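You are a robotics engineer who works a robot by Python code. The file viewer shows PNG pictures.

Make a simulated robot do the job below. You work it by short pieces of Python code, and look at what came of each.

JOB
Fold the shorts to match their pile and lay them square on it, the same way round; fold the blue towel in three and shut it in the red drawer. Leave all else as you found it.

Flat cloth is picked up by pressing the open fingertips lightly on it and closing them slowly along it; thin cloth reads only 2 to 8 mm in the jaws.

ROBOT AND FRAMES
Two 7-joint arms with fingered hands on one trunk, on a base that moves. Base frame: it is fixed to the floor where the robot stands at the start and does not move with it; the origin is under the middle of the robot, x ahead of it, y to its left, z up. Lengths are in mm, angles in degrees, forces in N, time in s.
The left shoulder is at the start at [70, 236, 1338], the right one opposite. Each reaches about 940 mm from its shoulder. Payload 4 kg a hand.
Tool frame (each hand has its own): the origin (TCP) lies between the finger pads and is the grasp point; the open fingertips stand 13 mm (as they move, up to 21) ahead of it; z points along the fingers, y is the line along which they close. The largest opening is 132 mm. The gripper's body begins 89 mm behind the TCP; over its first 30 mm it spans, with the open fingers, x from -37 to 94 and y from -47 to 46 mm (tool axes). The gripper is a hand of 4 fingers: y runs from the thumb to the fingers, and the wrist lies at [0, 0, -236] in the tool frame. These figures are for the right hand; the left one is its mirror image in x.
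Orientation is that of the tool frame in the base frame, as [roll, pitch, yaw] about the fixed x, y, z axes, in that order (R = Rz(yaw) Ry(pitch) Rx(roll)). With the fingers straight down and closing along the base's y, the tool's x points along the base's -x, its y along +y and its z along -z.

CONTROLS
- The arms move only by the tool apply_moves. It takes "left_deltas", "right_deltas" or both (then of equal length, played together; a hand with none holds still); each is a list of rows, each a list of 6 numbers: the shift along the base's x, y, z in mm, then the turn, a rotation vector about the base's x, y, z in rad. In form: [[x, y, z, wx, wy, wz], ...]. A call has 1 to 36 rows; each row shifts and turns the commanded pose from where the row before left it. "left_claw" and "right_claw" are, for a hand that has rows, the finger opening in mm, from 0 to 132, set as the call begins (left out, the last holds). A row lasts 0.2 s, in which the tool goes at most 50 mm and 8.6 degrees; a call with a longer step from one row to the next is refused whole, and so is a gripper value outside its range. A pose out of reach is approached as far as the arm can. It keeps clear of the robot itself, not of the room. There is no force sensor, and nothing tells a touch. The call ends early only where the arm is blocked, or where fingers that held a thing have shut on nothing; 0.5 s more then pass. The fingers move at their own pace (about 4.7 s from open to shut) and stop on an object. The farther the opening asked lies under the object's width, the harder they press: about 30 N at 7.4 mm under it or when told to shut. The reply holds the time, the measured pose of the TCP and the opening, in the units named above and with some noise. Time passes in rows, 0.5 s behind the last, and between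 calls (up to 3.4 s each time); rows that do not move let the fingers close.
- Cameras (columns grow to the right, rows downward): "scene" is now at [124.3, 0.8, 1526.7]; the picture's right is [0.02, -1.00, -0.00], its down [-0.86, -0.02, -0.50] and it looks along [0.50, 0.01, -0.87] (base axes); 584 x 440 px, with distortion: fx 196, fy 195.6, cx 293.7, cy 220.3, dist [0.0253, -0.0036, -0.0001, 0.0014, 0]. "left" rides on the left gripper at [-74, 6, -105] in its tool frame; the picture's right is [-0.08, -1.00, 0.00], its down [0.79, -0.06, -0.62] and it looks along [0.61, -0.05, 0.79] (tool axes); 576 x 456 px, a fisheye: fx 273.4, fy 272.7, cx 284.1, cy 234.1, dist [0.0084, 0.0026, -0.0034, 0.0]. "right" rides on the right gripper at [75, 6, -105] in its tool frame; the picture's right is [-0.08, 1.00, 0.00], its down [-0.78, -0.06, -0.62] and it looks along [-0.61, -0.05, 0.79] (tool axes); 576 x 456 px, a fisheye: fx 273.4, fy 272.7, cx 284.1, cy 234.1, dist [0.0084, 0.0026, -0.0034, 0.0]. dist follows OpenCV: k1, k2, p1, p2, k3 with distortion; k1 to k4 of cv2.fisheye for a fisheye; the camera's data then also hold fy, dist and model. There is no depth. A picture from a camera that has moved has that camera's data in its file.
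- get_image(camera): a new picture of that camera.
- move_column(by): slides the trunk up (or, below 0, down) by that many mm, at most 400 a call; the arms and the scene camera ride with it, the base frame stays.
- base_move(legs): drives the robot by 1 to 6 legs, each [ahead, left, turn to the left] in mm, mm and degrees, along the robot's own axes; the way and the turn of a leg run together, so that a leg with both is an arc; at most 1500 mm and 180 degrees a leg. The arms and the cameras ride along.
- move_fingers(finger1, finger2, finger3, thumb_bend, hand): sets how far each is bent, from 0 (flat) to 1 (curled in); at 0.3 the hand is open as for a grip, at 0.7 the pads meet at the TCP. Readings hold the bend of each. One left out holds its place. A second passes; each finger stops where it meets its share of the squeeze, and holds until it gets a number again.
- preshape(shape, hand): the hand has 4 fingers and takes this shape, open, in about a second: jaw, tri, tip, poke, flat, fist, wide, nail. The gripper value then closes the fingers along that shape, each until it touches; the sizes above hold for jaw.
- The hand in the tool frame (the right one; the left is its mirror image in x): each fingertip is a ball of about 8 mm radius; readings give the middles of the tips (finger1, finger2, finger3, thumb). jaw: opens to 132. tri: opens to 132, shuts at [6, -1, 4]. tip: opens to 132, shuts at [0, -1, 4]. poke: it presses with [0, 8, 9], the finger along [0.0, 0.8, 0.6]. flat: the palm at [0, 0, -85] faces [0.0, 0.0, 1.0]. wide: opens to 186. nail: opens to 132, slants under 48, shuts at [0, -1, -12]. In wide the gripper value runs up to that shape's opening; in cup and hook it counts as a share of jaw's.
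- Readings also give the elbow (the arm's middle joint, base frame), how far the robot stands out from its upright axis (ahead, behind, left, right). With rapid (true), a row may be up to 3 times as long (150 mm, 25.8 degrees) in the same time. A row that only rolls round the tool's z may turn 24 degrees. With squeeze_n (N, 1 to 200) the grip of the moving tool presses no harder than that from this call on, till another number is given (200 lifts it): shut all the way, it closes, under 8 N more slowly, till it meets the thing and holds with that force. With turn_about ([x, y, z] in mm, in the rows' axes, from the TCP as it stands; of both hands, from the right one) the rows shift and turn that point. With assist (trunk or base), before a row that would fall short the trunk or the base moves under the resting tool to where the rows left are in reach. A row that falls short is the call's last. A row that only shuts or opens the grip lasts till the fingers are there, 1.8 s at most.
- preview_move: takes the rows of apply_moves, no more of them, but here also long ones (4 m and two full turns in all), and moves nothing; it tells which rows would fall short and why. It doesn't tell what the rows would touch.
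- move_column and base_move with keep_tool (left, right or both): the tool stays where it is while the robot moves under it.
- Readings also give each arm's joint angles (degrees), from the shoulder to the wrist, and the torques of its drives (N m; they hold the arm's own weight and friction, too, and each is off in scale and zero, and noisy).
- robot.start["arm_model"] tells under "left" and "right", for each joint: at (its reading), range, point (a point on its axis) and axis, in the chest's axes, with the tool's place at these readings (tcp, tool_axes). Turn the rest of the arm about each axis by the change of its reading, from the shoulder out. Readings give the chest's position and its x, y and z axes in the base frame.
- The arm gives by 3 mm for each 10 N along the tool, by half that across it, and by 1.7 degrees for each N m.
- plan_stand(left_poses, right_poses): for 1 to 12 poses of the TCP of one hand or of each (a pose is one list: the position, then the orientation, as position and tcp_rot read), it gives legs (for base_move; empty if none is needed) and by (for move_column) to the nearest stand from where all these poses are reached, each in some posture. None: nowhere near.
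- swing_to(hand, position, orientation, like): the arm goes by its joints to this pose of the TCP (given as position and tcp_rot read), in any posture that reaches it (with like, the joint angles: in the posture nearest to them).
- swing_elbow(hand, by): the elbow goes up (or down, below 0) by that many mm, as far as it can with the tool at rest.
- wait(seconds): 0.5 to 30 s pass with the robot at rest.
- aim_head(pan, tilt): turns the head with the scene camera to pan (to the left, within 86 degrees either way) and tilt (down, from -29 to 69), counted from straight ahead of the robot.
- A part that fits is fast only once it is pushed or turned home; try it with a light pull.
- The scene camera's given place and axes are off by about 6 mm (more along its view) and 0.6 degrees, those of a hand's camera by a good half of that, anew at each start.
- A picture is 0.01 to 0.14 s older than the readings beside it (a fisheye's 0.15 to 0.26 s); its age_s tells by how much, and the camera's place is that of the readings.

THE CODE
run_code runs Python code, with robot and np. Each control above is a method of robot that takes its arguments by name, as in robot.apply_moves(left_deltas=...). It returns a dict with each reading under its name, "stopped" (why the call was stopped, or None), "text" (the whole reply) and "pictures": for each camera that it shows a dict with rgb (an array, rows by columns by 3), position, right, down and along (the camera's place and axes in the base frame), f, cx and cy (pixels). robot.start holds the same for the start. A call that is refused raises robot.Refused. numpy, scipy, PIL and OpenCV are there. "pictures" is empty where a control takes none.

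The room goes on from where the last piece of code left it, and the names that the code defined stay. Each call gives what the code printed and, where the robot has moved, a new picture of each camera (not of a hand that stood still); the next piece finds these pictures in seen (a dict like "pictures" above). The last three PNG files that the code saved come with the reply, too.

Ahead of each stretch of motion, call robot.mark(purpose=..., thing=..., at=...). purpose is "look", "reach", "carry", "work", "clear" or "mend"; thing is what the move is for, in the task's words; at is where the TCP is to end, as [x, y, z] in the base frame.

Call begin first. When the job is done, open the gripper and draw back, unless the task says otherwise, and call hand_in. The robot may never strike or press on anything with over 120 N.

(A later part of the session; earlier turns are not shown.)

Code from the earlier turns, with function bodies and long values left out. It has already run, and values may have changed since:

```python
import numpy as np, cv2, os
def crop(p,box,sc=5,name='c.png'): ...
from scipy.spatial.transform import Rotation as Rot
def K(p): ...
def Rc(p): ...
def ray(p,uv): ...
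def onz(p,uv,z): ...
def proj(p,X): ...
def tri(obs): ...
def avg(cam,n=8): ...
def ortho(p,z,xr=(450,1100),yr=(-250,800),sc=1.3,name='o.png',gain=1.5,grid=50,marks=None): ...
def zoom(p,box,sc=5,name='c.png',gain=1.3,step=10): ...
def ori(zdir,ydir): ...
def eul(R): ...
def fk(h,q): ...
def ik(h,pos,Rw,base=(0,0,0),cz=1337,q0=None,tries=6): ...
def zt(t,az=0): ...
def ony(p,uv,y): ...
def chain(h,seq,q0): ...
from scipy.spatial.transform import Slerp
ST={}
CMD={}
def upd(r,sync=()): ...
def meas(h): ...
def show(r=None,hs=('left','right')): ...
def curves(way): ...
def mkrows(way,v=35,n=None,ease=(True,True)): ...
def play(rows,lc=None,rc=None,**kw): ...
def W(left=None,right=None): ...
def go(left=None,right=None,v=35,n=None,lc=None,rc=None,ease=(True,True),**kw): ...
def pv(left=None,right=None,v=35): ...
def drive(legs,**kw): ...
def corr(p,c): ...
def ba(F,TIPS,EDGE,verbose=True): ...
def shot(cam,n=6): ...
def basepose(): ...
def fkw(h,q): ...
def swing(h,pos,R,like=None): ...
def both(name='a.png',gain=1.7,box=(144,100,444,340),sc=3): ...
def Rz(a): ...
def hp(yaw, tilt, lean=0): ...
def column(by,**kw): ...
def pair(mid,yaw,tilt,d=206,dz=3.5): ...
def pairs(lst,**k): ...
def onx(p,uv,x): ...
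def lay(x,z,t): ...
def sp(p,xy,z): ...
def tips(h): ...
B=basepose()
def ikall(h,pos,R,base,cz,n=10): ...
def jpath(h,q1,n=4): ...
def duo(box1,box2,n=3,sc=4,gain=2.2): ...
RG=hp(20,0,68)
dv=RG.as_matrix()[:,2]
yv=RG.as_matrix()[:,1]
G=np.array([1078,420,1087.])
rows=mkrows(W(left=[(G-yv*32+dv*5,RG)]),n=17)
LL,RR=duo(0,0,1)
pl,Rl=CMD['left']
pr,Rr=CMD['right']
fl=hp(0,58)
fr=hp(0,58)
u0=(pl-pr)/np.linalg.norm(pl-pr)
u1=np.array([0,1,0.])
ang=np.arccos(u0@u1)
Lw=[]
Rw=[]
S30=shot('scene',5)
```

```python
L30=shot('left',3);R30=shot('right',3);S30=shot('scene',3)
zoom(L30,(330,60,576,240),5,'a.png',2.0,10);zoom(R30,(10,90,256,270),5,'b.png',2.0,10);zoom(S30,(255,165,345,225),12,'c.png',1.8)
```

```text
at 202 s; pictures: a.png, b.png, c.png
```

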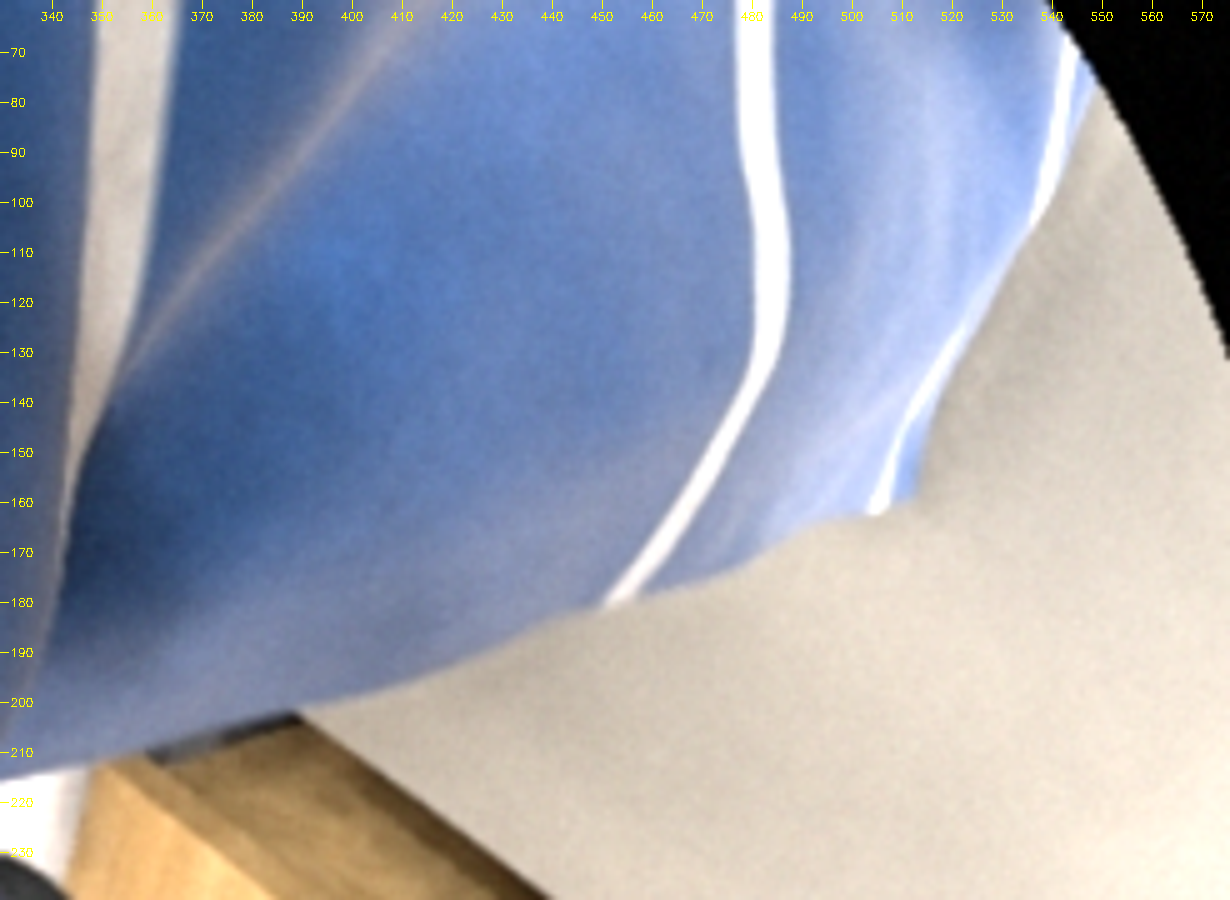

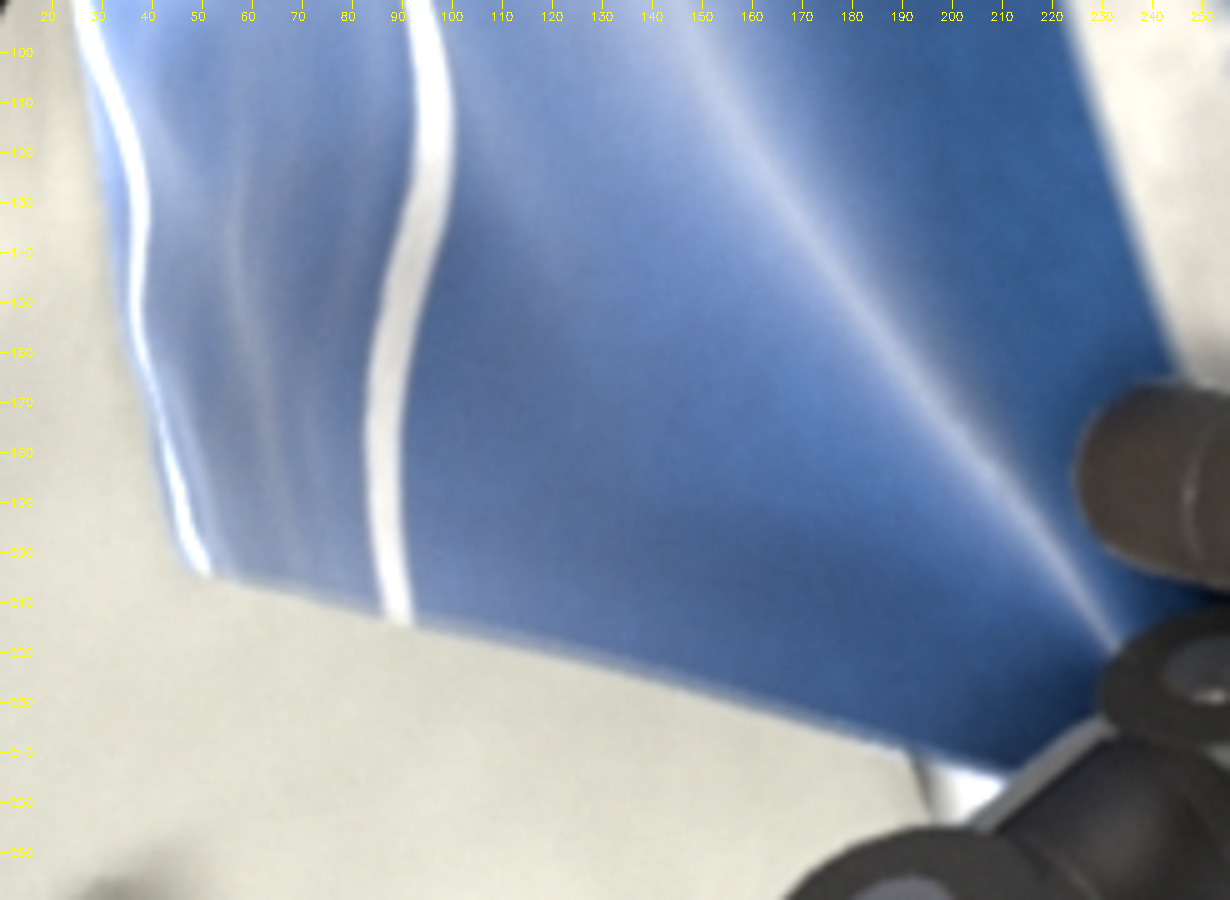

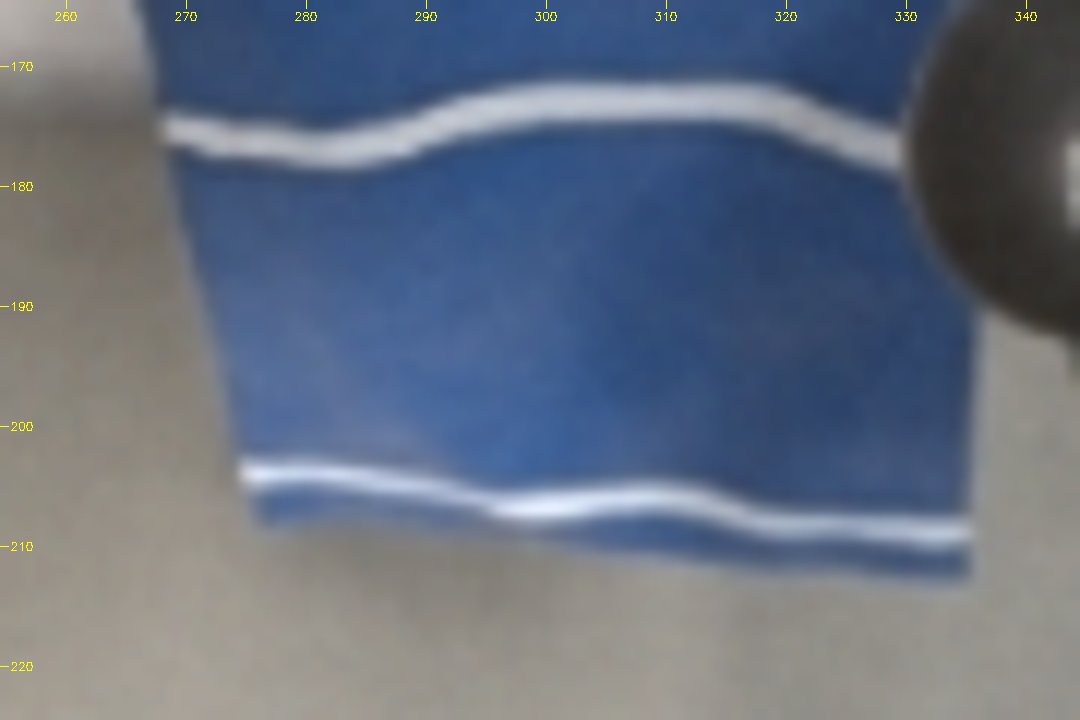

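```python
for k,v in {'BL':[(S30,(276,208.3)),(L30,(512.5,159.5))],'BL stripe':[(S30,(274.6,204)),(L30,(505,162))],'mid L':[(S30,(268,175)),(L30,(452.5,181))],'BR':[(S30,(335.3,213)),(R30,(47,203))],'BR stripe':[(S30,(335.4,209)),(R30,(50.5,204))]}.items(): print(k,*tri(v))
d=ray(R30,[(89.5,214)])[0];print([ (R30['position']+d*t).round().tolist() for t in (230,250,270,290)])
```

```text
BL [1053.9  618.2  819.8] [array([0.3, 0. ]), array([-0.3,  0.7])]
BL stripe [1059.1  623.2  850.7] [array([0.2, 0. ]), array([-0.2,  0.5])]
mid L [1065.9  633.1 1050.9] [array([-0.1, -0.1]), array([ 0.3, -0.4])]
BR [1006.6  330.3  861. ] [array([-0.,  0.]), array([0. , 0.1])]
BR stripe [1008.1  335.1  893.6] [array([ 0., -0.]), array([-0. , -0.1])]
[[1013.0, 371.0, 1109.0], [1017.0, 364.0, 1091.0], [1020.0, 357.0, 1072.0], [1024.0, 350.0, 1054.0]]
at 202 s; pictures: none, as the robot has not moved
```

```python
def tw(x,z,t,dz=-18,dx=0): return ([x,629,z],hp(0,t)),([x+dx,379,z+dz],hp(0,t))
def tws(l): a=[tw(*x) for x in l];return [p[0] for p in a],[p[1] for p in a]
s1=[(1050,1240,56),(1000,1222,54),(930,1160,48),(850,1075,40),(775,995,32)]
s2=[(715,915,20),(770,868,0,-14,-4),(835,828,-18,0,-17)]
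pv(*tws(s1+s2),v=30)
```

```text
26 rows: every row is in reach
left fingertips at the last pose, as now bent (base frame): [[826.0, 605.0, 830.0], [842.0, 628.0, 816.0], [822.0, 651.0, 835.0], [832.0, 628.0, 828.0]]
right fingertips at the last pose, as now bent (base frame): [[805.0, 402.0, 834.0], [830.0, 379.0, 812.0], [805.0, 356.0, 834.0], [822.0, 379.0, 826.0]]
at 205 s; pictures: scene
```

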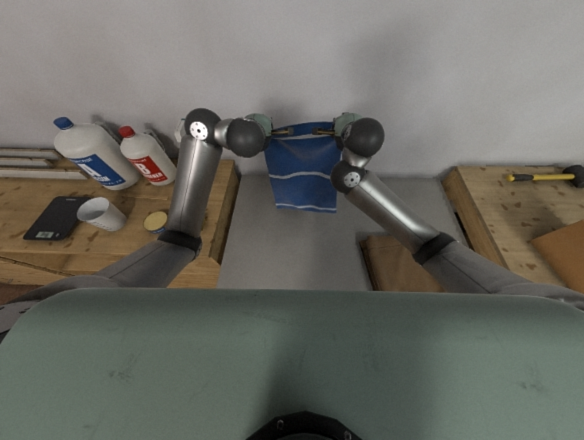

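```python
robot.mark(purpose='work',thing='blue towel',at=[775,629,995])
r=go(*tws(s1),v=28);show()
S31=shot('scene',6);ortho(S31,802,(640,1150),(230,760),2,'a.png',1.7)
```

```text
t 209.3 stopped None base [390.2, 505.9, 0.3] chest 1458.1
left [774.8 625.4 997. ] cmd [775. 629. 995.] z [0.53, -0.0, -0.85] y [0.85, 0.01, 0.53] open 0.0 q [5.0, 32.0, -42.0, 130.0, -69.0, -87.0, 120.0] tips [[-23.0, -9.0, 1.0], [0.0, 10.0, 9.0], [22.0, -14.0, -3.0], [0.0, -3.0, 1.0]]
right [774.3 381.5 977.9] cmd [775. 379. 977.] z [0.54, 0.01, -0.84] y [0.84, 0.0, 0.54] open 0.0 q [38.0, 43.0, -108.0, 129.0, 59.0, -82.0, 44.0] tips [[23.0, -14.0, -2.0], [0.0, 17.0, 11.0], [-24.0, -14.0, -1.0], [-1.0, 5.0, -0.0]]
at 210 s; pictures: scene, right, left, a.png
```

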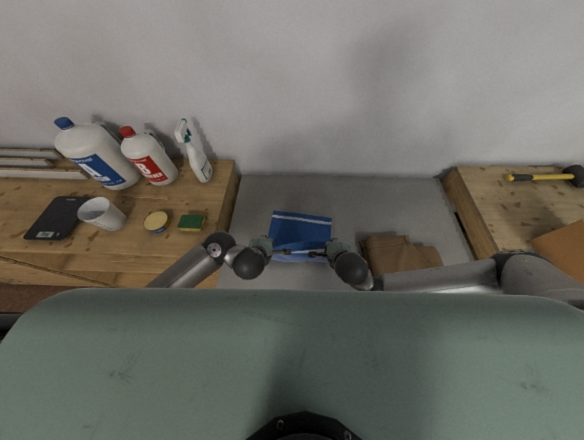

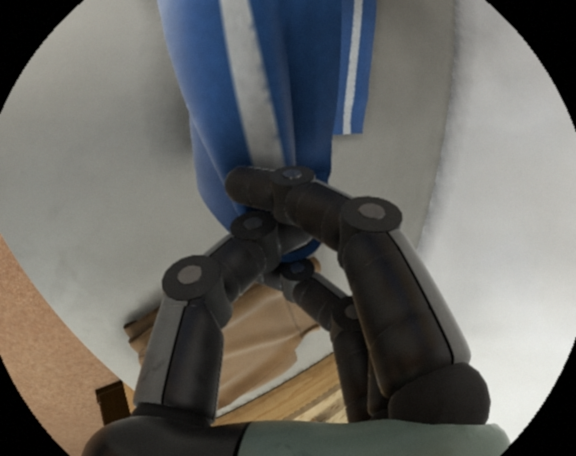

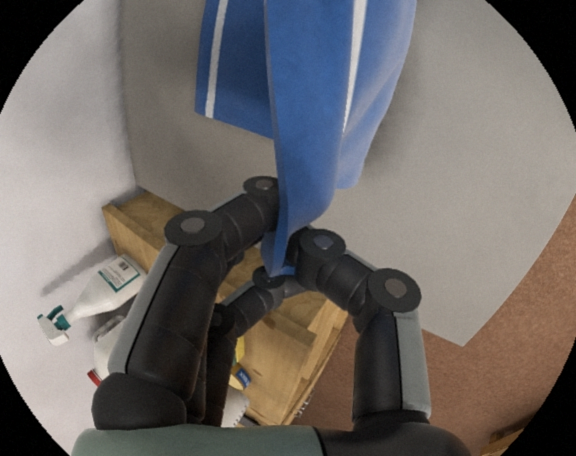

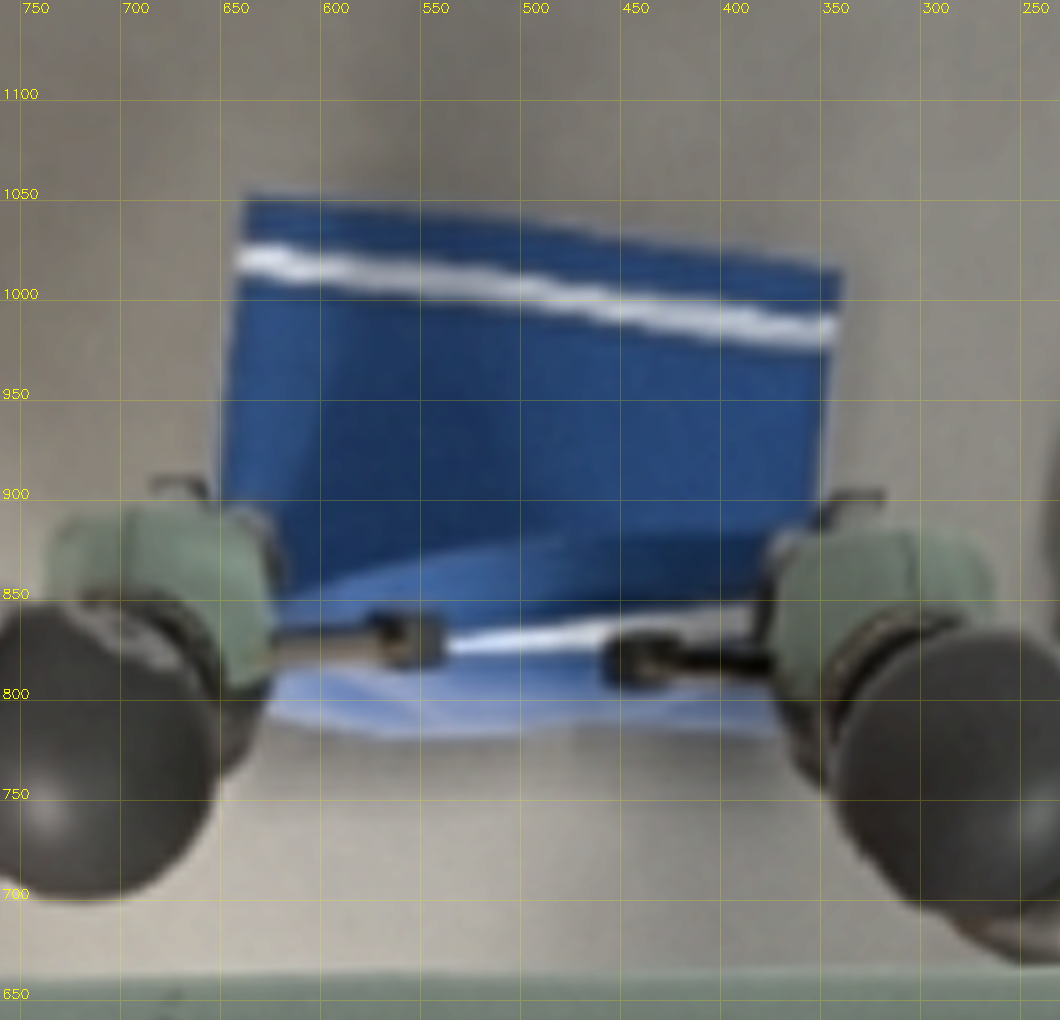

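```python
O=np.array([1034.5,487.5]);ta=np.array([-.993,.113]);tl=np.array([.113,.993])
def tf(d,z,t,w=119,dR=0):
    m=O+ta*d
    return (np.r_[m+tl*w,z],hp(-6.5,t)),(np.r_[m-tl*w+ta*dR,z],hp(-6.5,t))
def tfs(l): a=[tf(*x) for x in l];return [p[0] for p in a],[p[1] for p in a]
Lw,Rw=tfs([(305,950,25),(332,912,16),(280,868,0)])
pv(Lw,Rw,v=22)
r=go(Lw,Rw,v=22);show()
S32=shot('scene',6);ortho(S32,805,(640,1150),(230,760),2,'a.png',1.7)
```

```text
11 rows: every row is in reach
left fingertips at the last pose, as now bent (base frame): [[758.0, 614.0, 867.0], [780.0, 635.0, 859.0], [758.0, 660.0, 871.0], [766.0, 636.0, 867.0]]
right fingertips at the last pose, as now bent (base frame): [[731.0, 425.0, 869.0], [760.0, 398.0, 857.0], [726.0, 379.0, 870.0], [748.0, 400.0, 868.0]]
t 212.7 stopped None base [390.2, 505.8, 0.3] chest 1458.2
left [769.3 635.4 868.9] cmd [769.9 637.3 868. ] z [-0.0, 0.0, -1.0] y [0.99, -0.11, -0.0] open 0.0 q [35.0, 30.0, -68.0, 97.0, -82.0, -46.0, 137.0] tips [[-23.0, -9.0, 1.0], [0.0, 10.0, 9.0], [22.0, -14.0, -3.0], [0.0, -2.0, -0.0]]
right [741.2 401.4 867.7] cmd [743. 401. 868.] z [-0.0, 0.0, -1.0] y [0.99, -0.11, -0.0] open 0.0 q [-3.0, 11.0, -44.0, 103.0, 63.0, -97.0, -11.0] tips [[23.0, -14.0, -2.0], [-0.0, 18.0, 11.0], [-24.0, -14.0, -1.0], [-1.0, 5.0, -0.0]]
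at 213 s; pictures: scene, right, left, a.png
```

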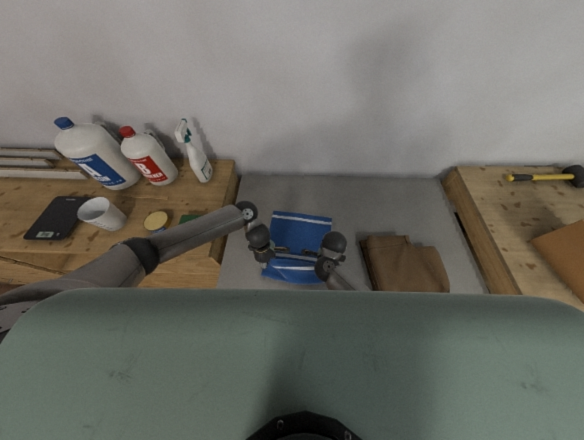

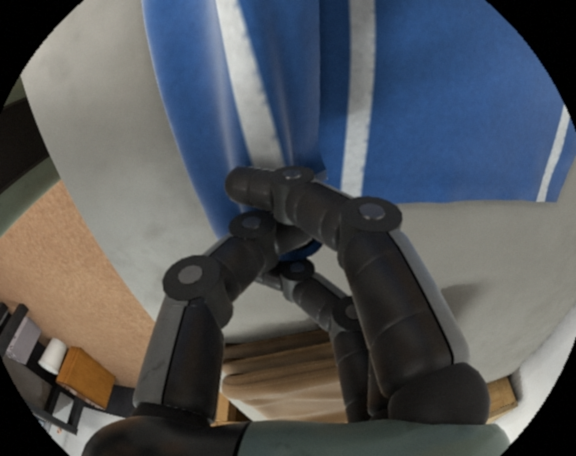

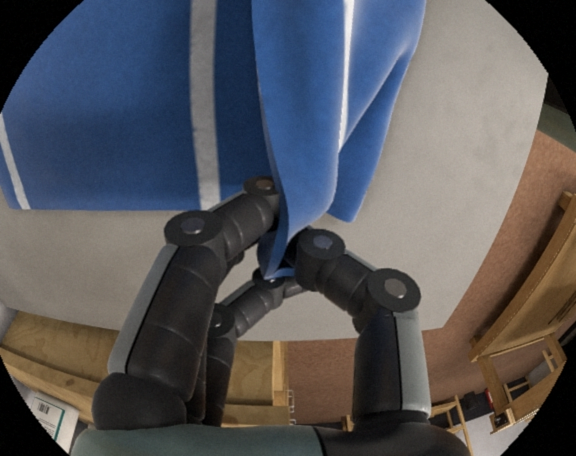

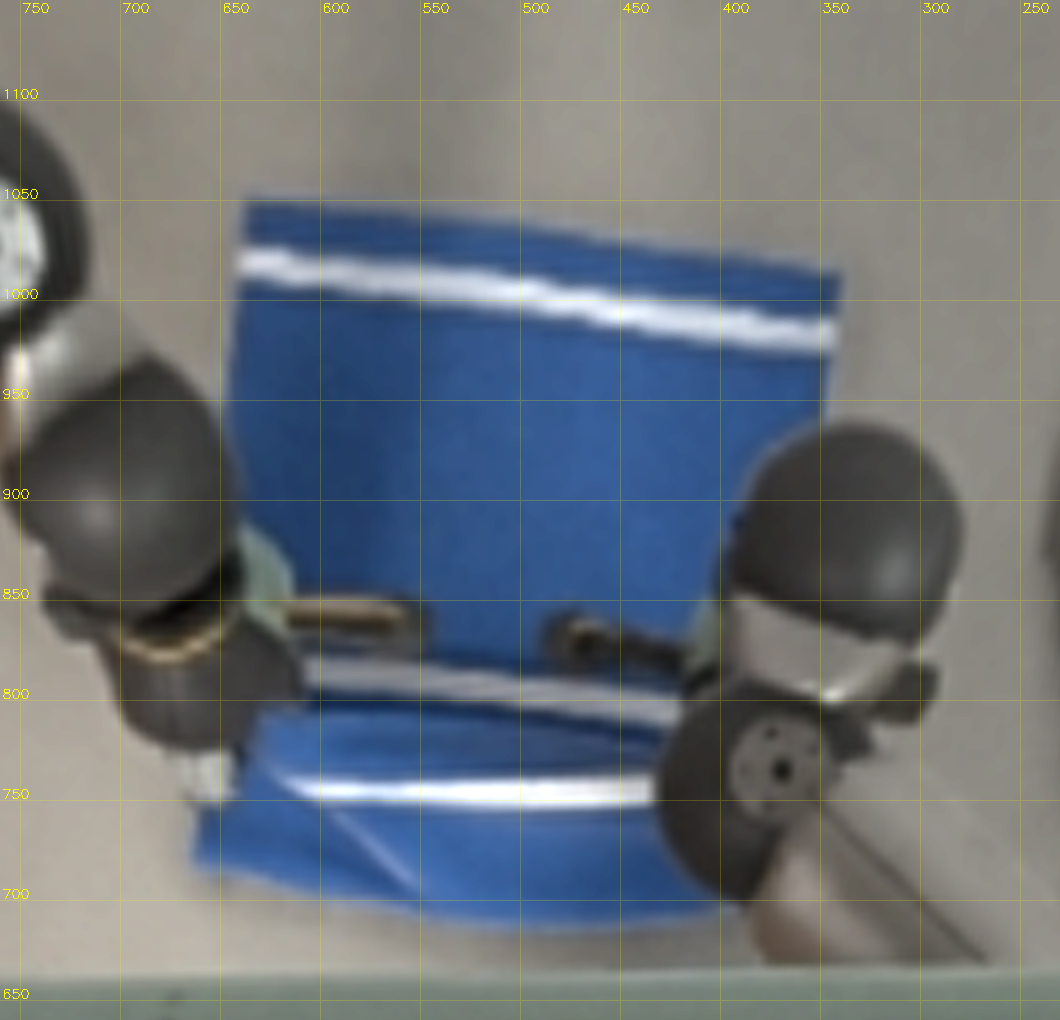

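```python
Lw,Rw=tfs([(240,840,-12),(212,827,-20)])
pv(Lw,Rw,v=18)
r=go(Lw,Rw,v=18);show()
S33=shot('scene',6);ortho(S33,808,(640,1150),(230,760),2,'a.png',1.7)
L33=shot('left',3);R33=shot('right',3);both('b.png',1.8,(54,0,524,340),2)
```

```text
8 rows: every row is in reach
left fingertips at the last pose, as now bent (base frame): [[825.0, 606.0, 830.0], [844.0, 627.0, 815.0], [827.0, 652.0, 835.0], [835.0, 628.0, 828.0]]
right fingertips at the last pose, as now bent (base frame): [[800.0, 417.0, 833.0], [823.0, 391.0, 810.0], [795.0, 371.0, 833.0], [815.0, 392.0, 825.0]]
t 215.1 stopped None base [390.2, 505.9, 0.3] chest 1458.5
left [836.2 627.7 827.8] cmd [837.4 629.6 827. ] z [-0.34, 0.04, -0.94] y [0.93, -0.1, -0.34] open 0.0 q [54.0, 9.0, -86.0, 44.0, -81.0, -14.0, 118.0] tips [[-23.0, -9.0, 1.0], [0.0, 10.0, 9.0], [22.0, -14.0, -3.0], [0.0, -2.0, -0.0]]
right [807.6 394.  827. ] cmd [810.5 393.3 827. ] z [-0.34, 0.04, -0.94] y [0.93, -0.1, -0.34] open 0.0 q [13.0, -4.0, -23.0, 68.0, 51.0, -104.0, -22.0] tips [[23.0, -14.0, -2.0], [-0.0, 18.0, 11.0], [-24.0, -14.0, -1.0], [-1.0, 5.0, -0.0]]
at 215 s; pictures: scene, right, left, a.png, b.png
```

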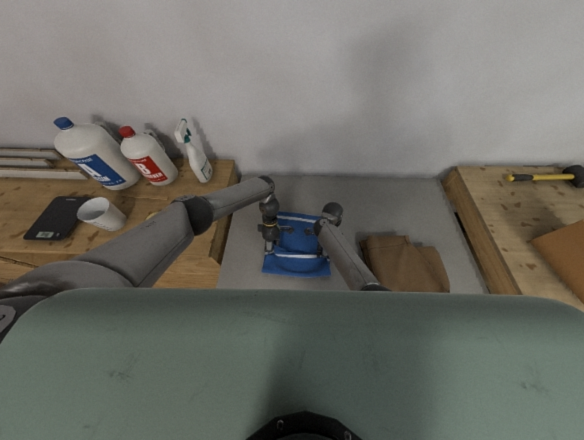

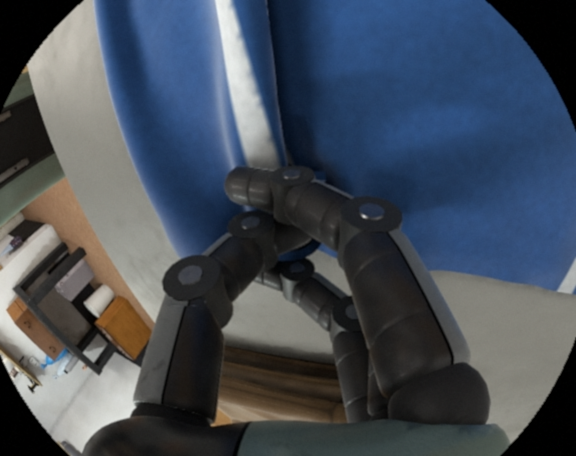

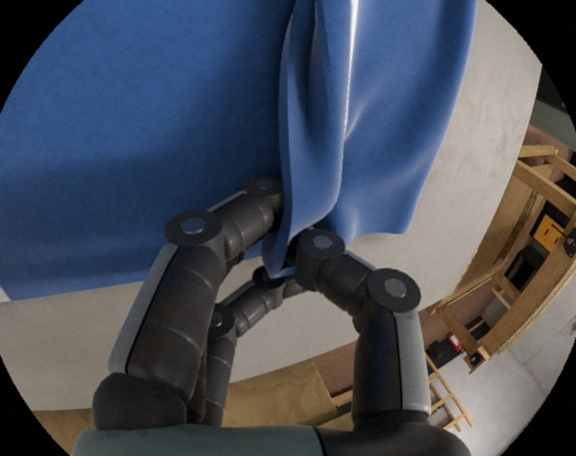

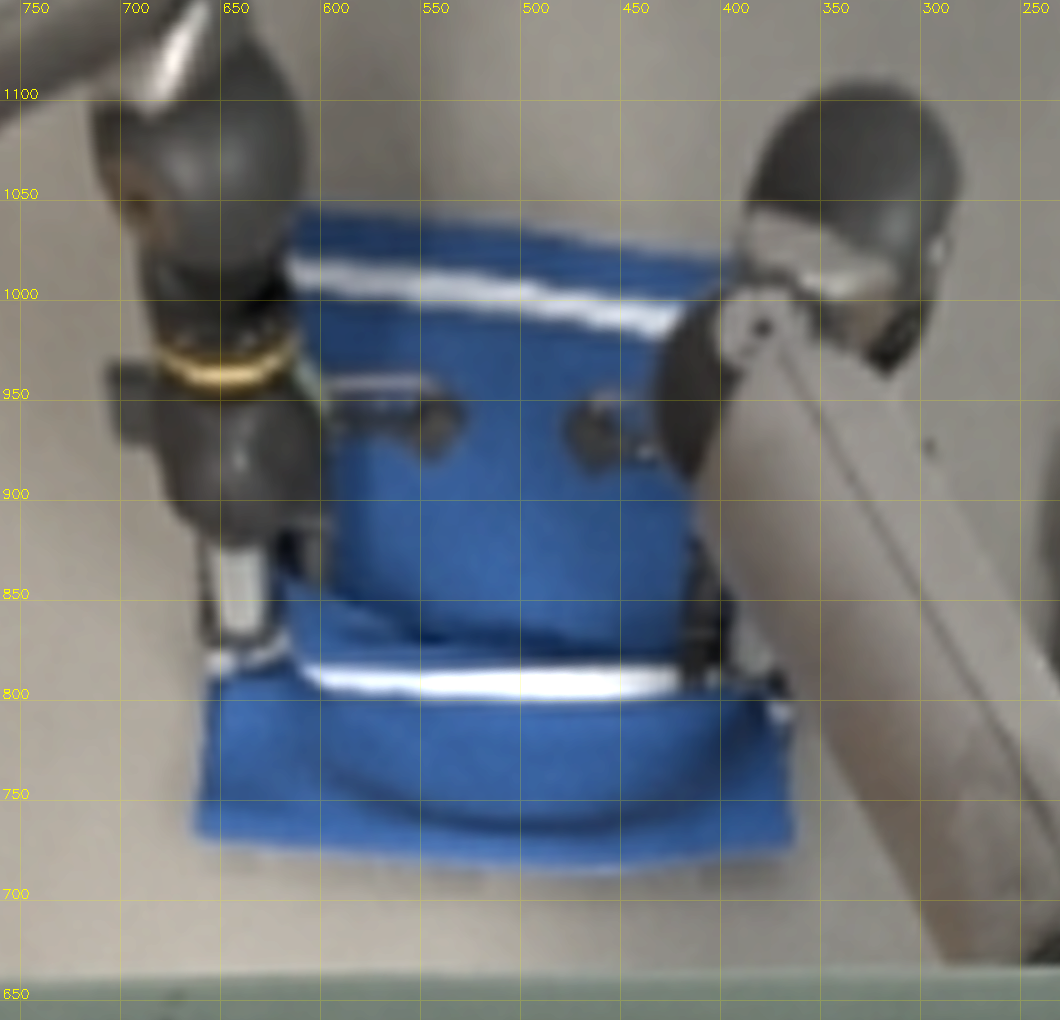

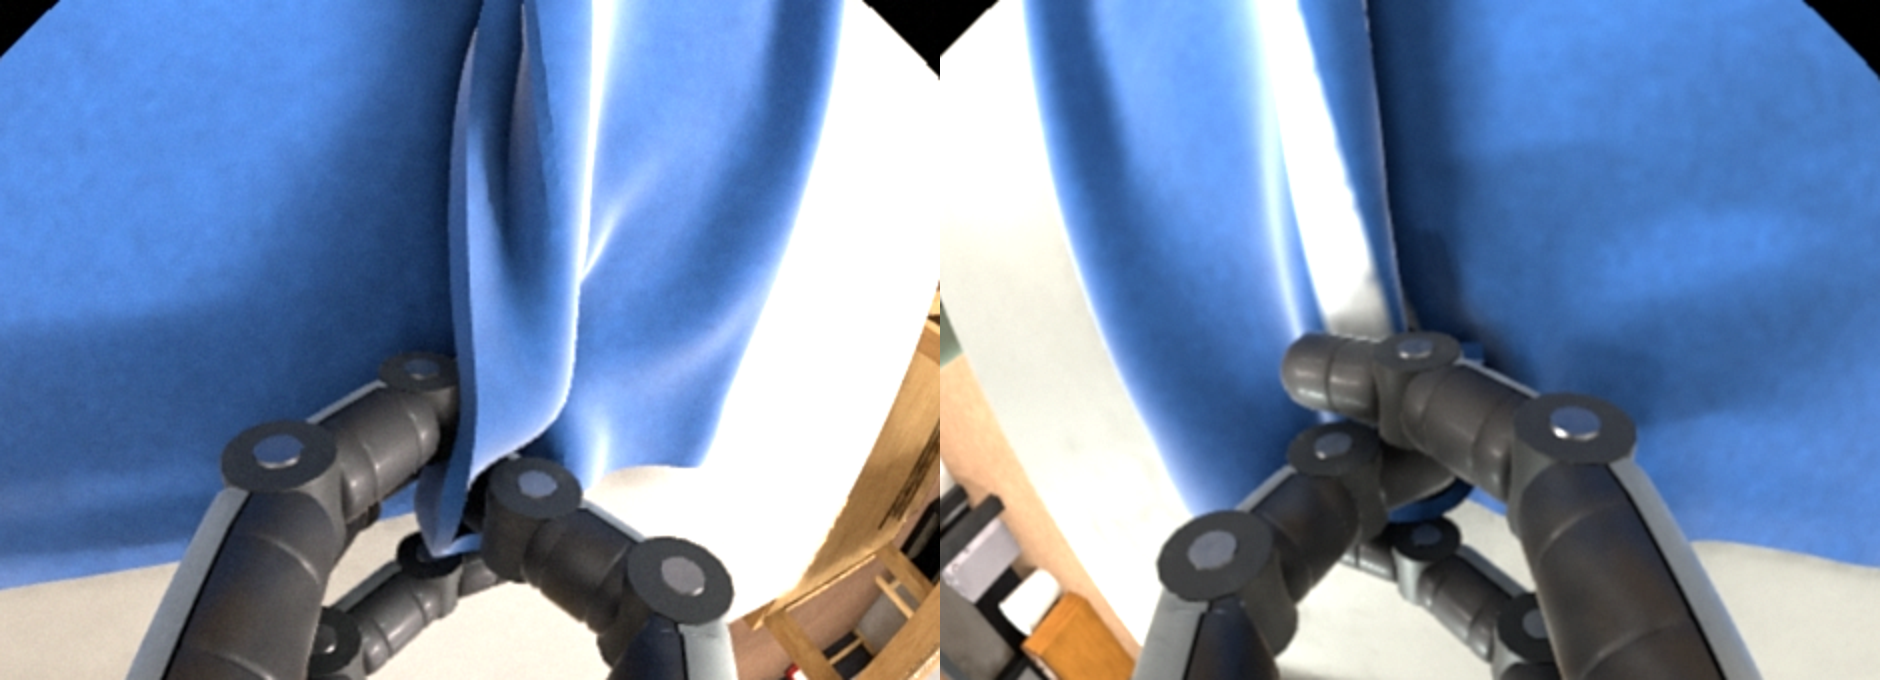

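```python
l_,r_=tf(214,834,-14,116,18)
robot.mark(purpose='clear',thing='blue towel',at=[905,622,885])
r=go([l_],[r_],n=7,lc=56,rc=56);show()
both('b.png',1.8,(54,0,524,340),2)
```

```text
t 217.0 stopped None base [390.2, 505.9, 0.3] chest 1458.4
left [834.2 625.5 834.6] cmd [835.1 626.9 834. ] z [-0.24, 0.03, -0.97] y [0.96, -0.11, -0.24] open 55.7 q [56.0, 16.0, -92.0, 62.0, -75.0, -15.0, 128.0] tips [[-22.0, 37.0, 5.0], [-0.0, 36.0, 4.0], [23.0, 35.0, 5.0], [-0.0, -37.0, 2.0]]
right [789.3 398.2 833.9] cmd [791.  398.5 834. ] z [-0.24, 0.02, -0.97] y [0.96, -0.11, -0.25] open 55.1 q [7.0, -1.0, -29.0, 79.0, 55.0, -103.0, -20.0] tips [[23.0, 35.0, 5.0], [-0.0, 36.0, 6.0], [-23.0, 36.0, 5.0], [1.0, -38.0, 4.0]]
at 217 s; pictures: scene, right, left, b.png
```

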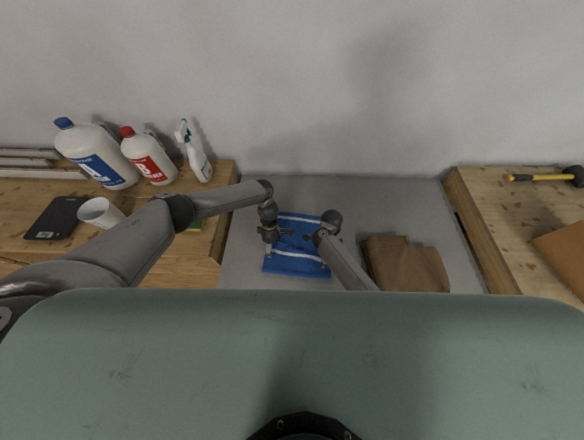

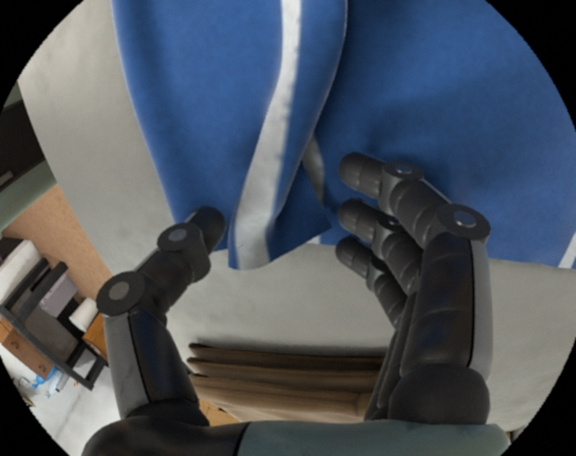

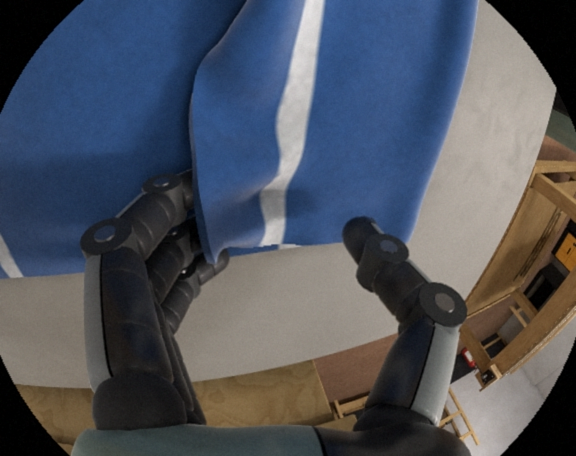

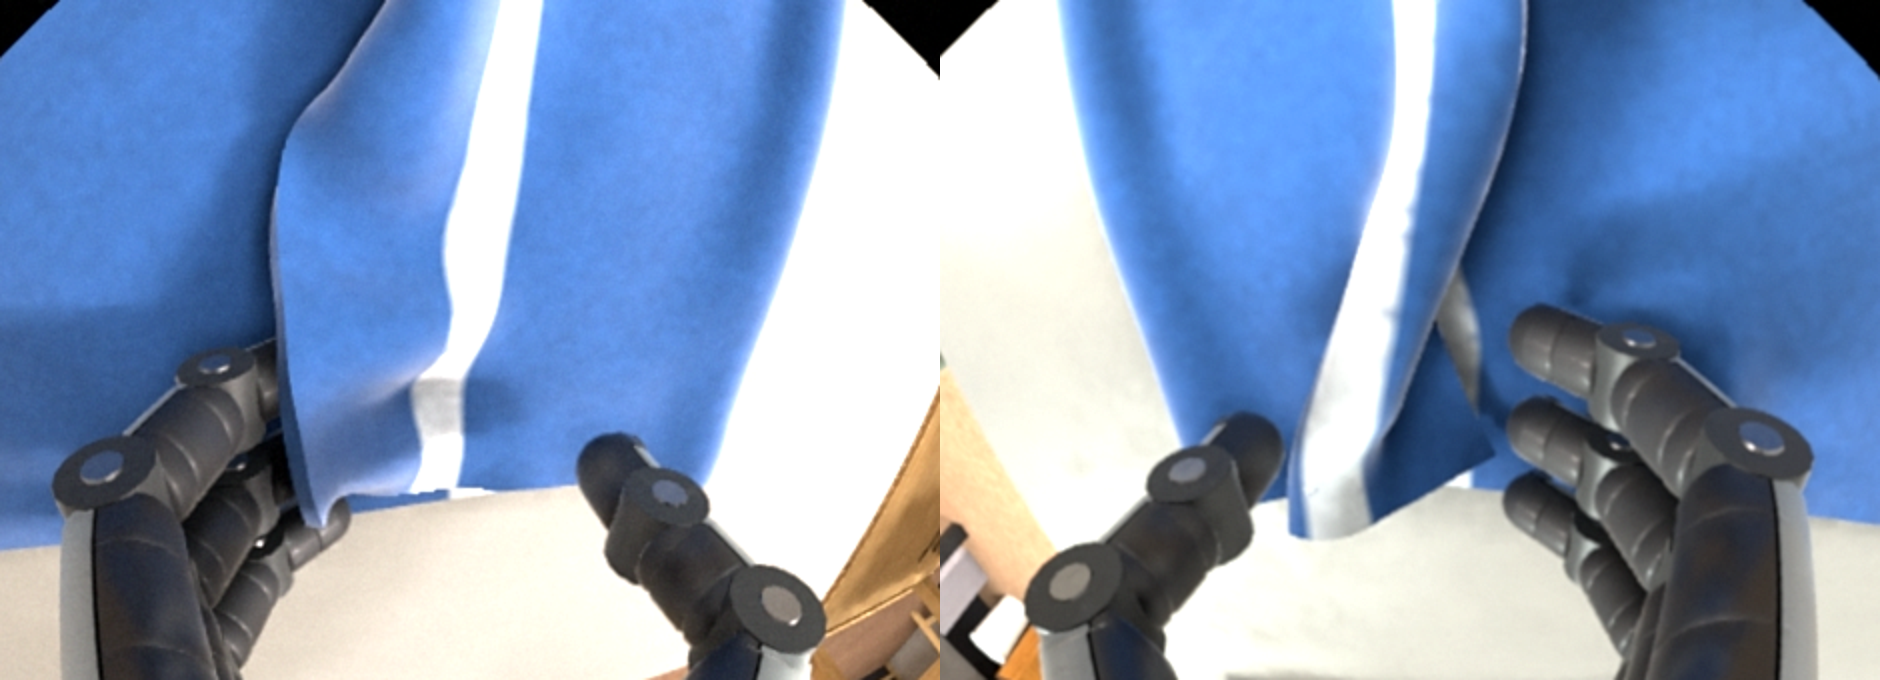

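```python
l1,_=tf(172,838,-8,117);_,r1=tf(200,862,-8,117)
l2,r2=tf(75,885,8,125)
pv([l1,l2],[r1,r2],v=22)
r=go([l1,l2],[r1,r2],v=22);show()
S34=shot('scene',8);ortho(S34,808,(640,1150),(230,760),2,'a.png',1.7)
```

```text
9 rows: every row is in reach
left fingertips at the last pose, as now bent (base frame): [[1007.0, 592.0, 886.0], [1010.0, 614.0, 886.0], [1011.0, 637.0, 886.0], [937.0, 623.0, 877.0]]
right fingertips at the last pose, as now bent (base frame): [[984.0, 390.0, 885.0], [980.0, 367.0, 885.0], [978.0, 344.0, 885.0], [909.0, 376.0, 876.0]]
t 219.3 stopped None base [390.2, 505.9, 0.3] chest 1458.4
left [972.8 618.3 885.8] cmd [974.1 620.1 885. ] z [0.14, -0.01, -0.99] y [0.98, -0.11, 0.14] open 55.7 q [62.0, 19.0, -91.0, 66.0, -62.0, -24.0, 124.0] tips [[-22.0, 37.0, 5.0], [-0.0, 36.0, 4.0], [23.0, 35.0, 5.0], [-0.0, -37.0, 2.0]]
right [944.4 371.5 885.3] cmd [945.9 371.9 885. ] z [0.14, -0.02, -0.99] y [0.98, -0.11, 0.14] open 55.4 q [14.0, -5.0, -19.0, 79.0, 49.0, -85.0, -22.0] tips [[24.0, 35.0, 5.0], [-0.0, 36.0, 5.0], [-23.0, 36.0, 5.0], [1.0, -38.0, 4.0]]
at 219 s; pictures: scene, right, left, a.png
```

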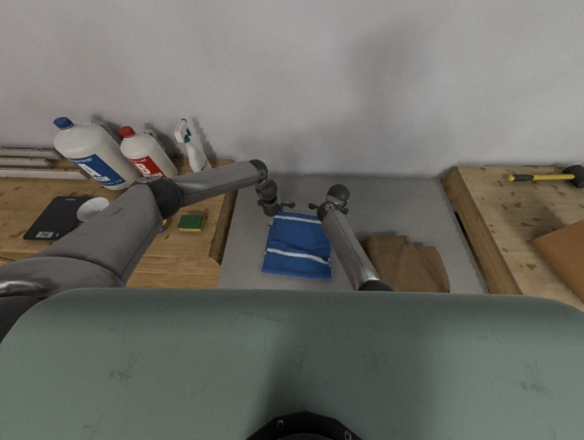

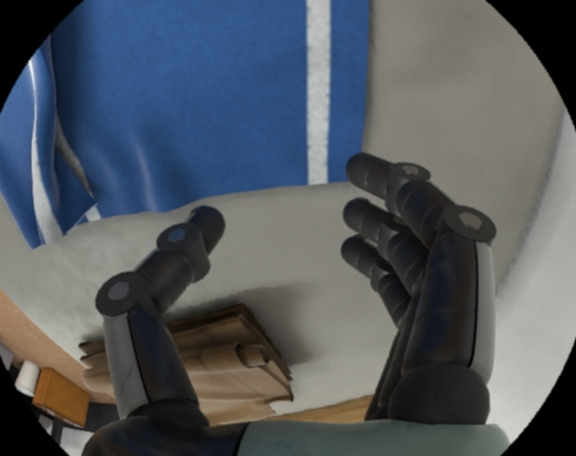

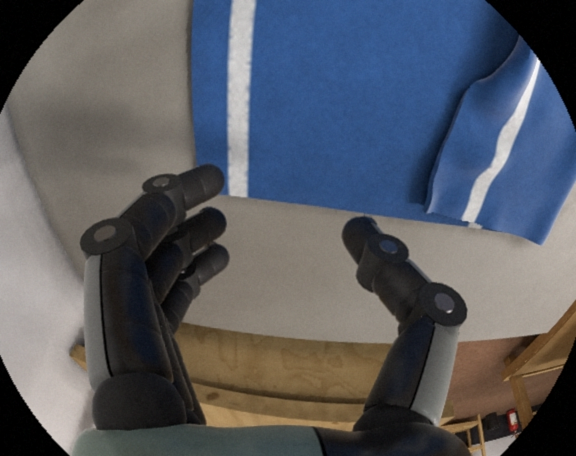

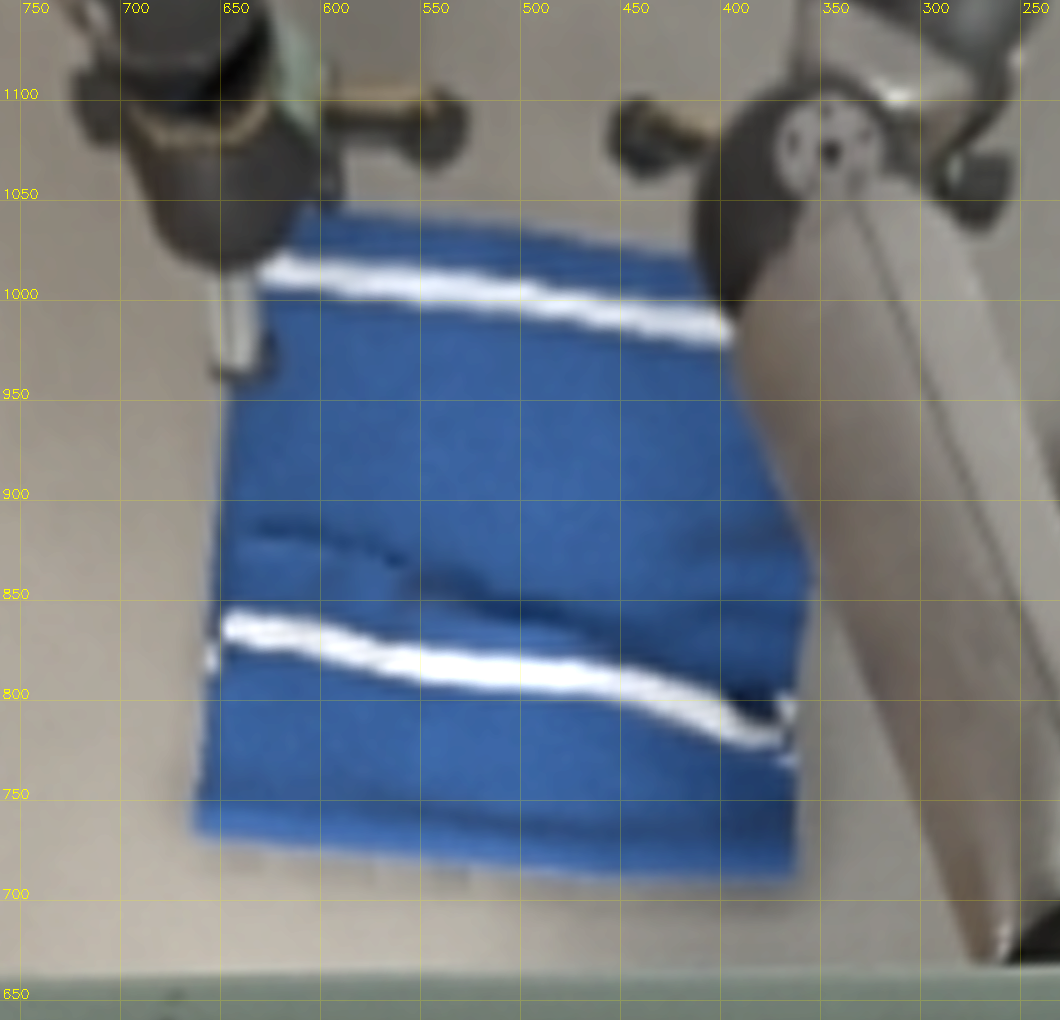

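```python
L34=shot('left',5);R34=shot('right',5)
zoom(R34,(0,20,200,270),5,'a.png',1.8,10)
ortho(L34,803,(700,1100),(520,720),3,'b.png',1.8,25);ortho(R34,803,(690,1090),(290,490),3,'c.png',1.8,25)
print(onz(L34,[(196,192),(228,195),(247,197)],802),onz(R34,[(360,181),(328,184),(308,185)],802))
```

```text
[[1059.7  642.9  802. ]
 [1031.1  645.5  802. ]
 [1015.1  647.   802. ]] [[1013.4  337.9  802. ]
 [ 986.4  341.1  802. ]
 [ 970.5  343.9  802. ]]
at 219 s; pictures: a.png, b.png, c.png
```

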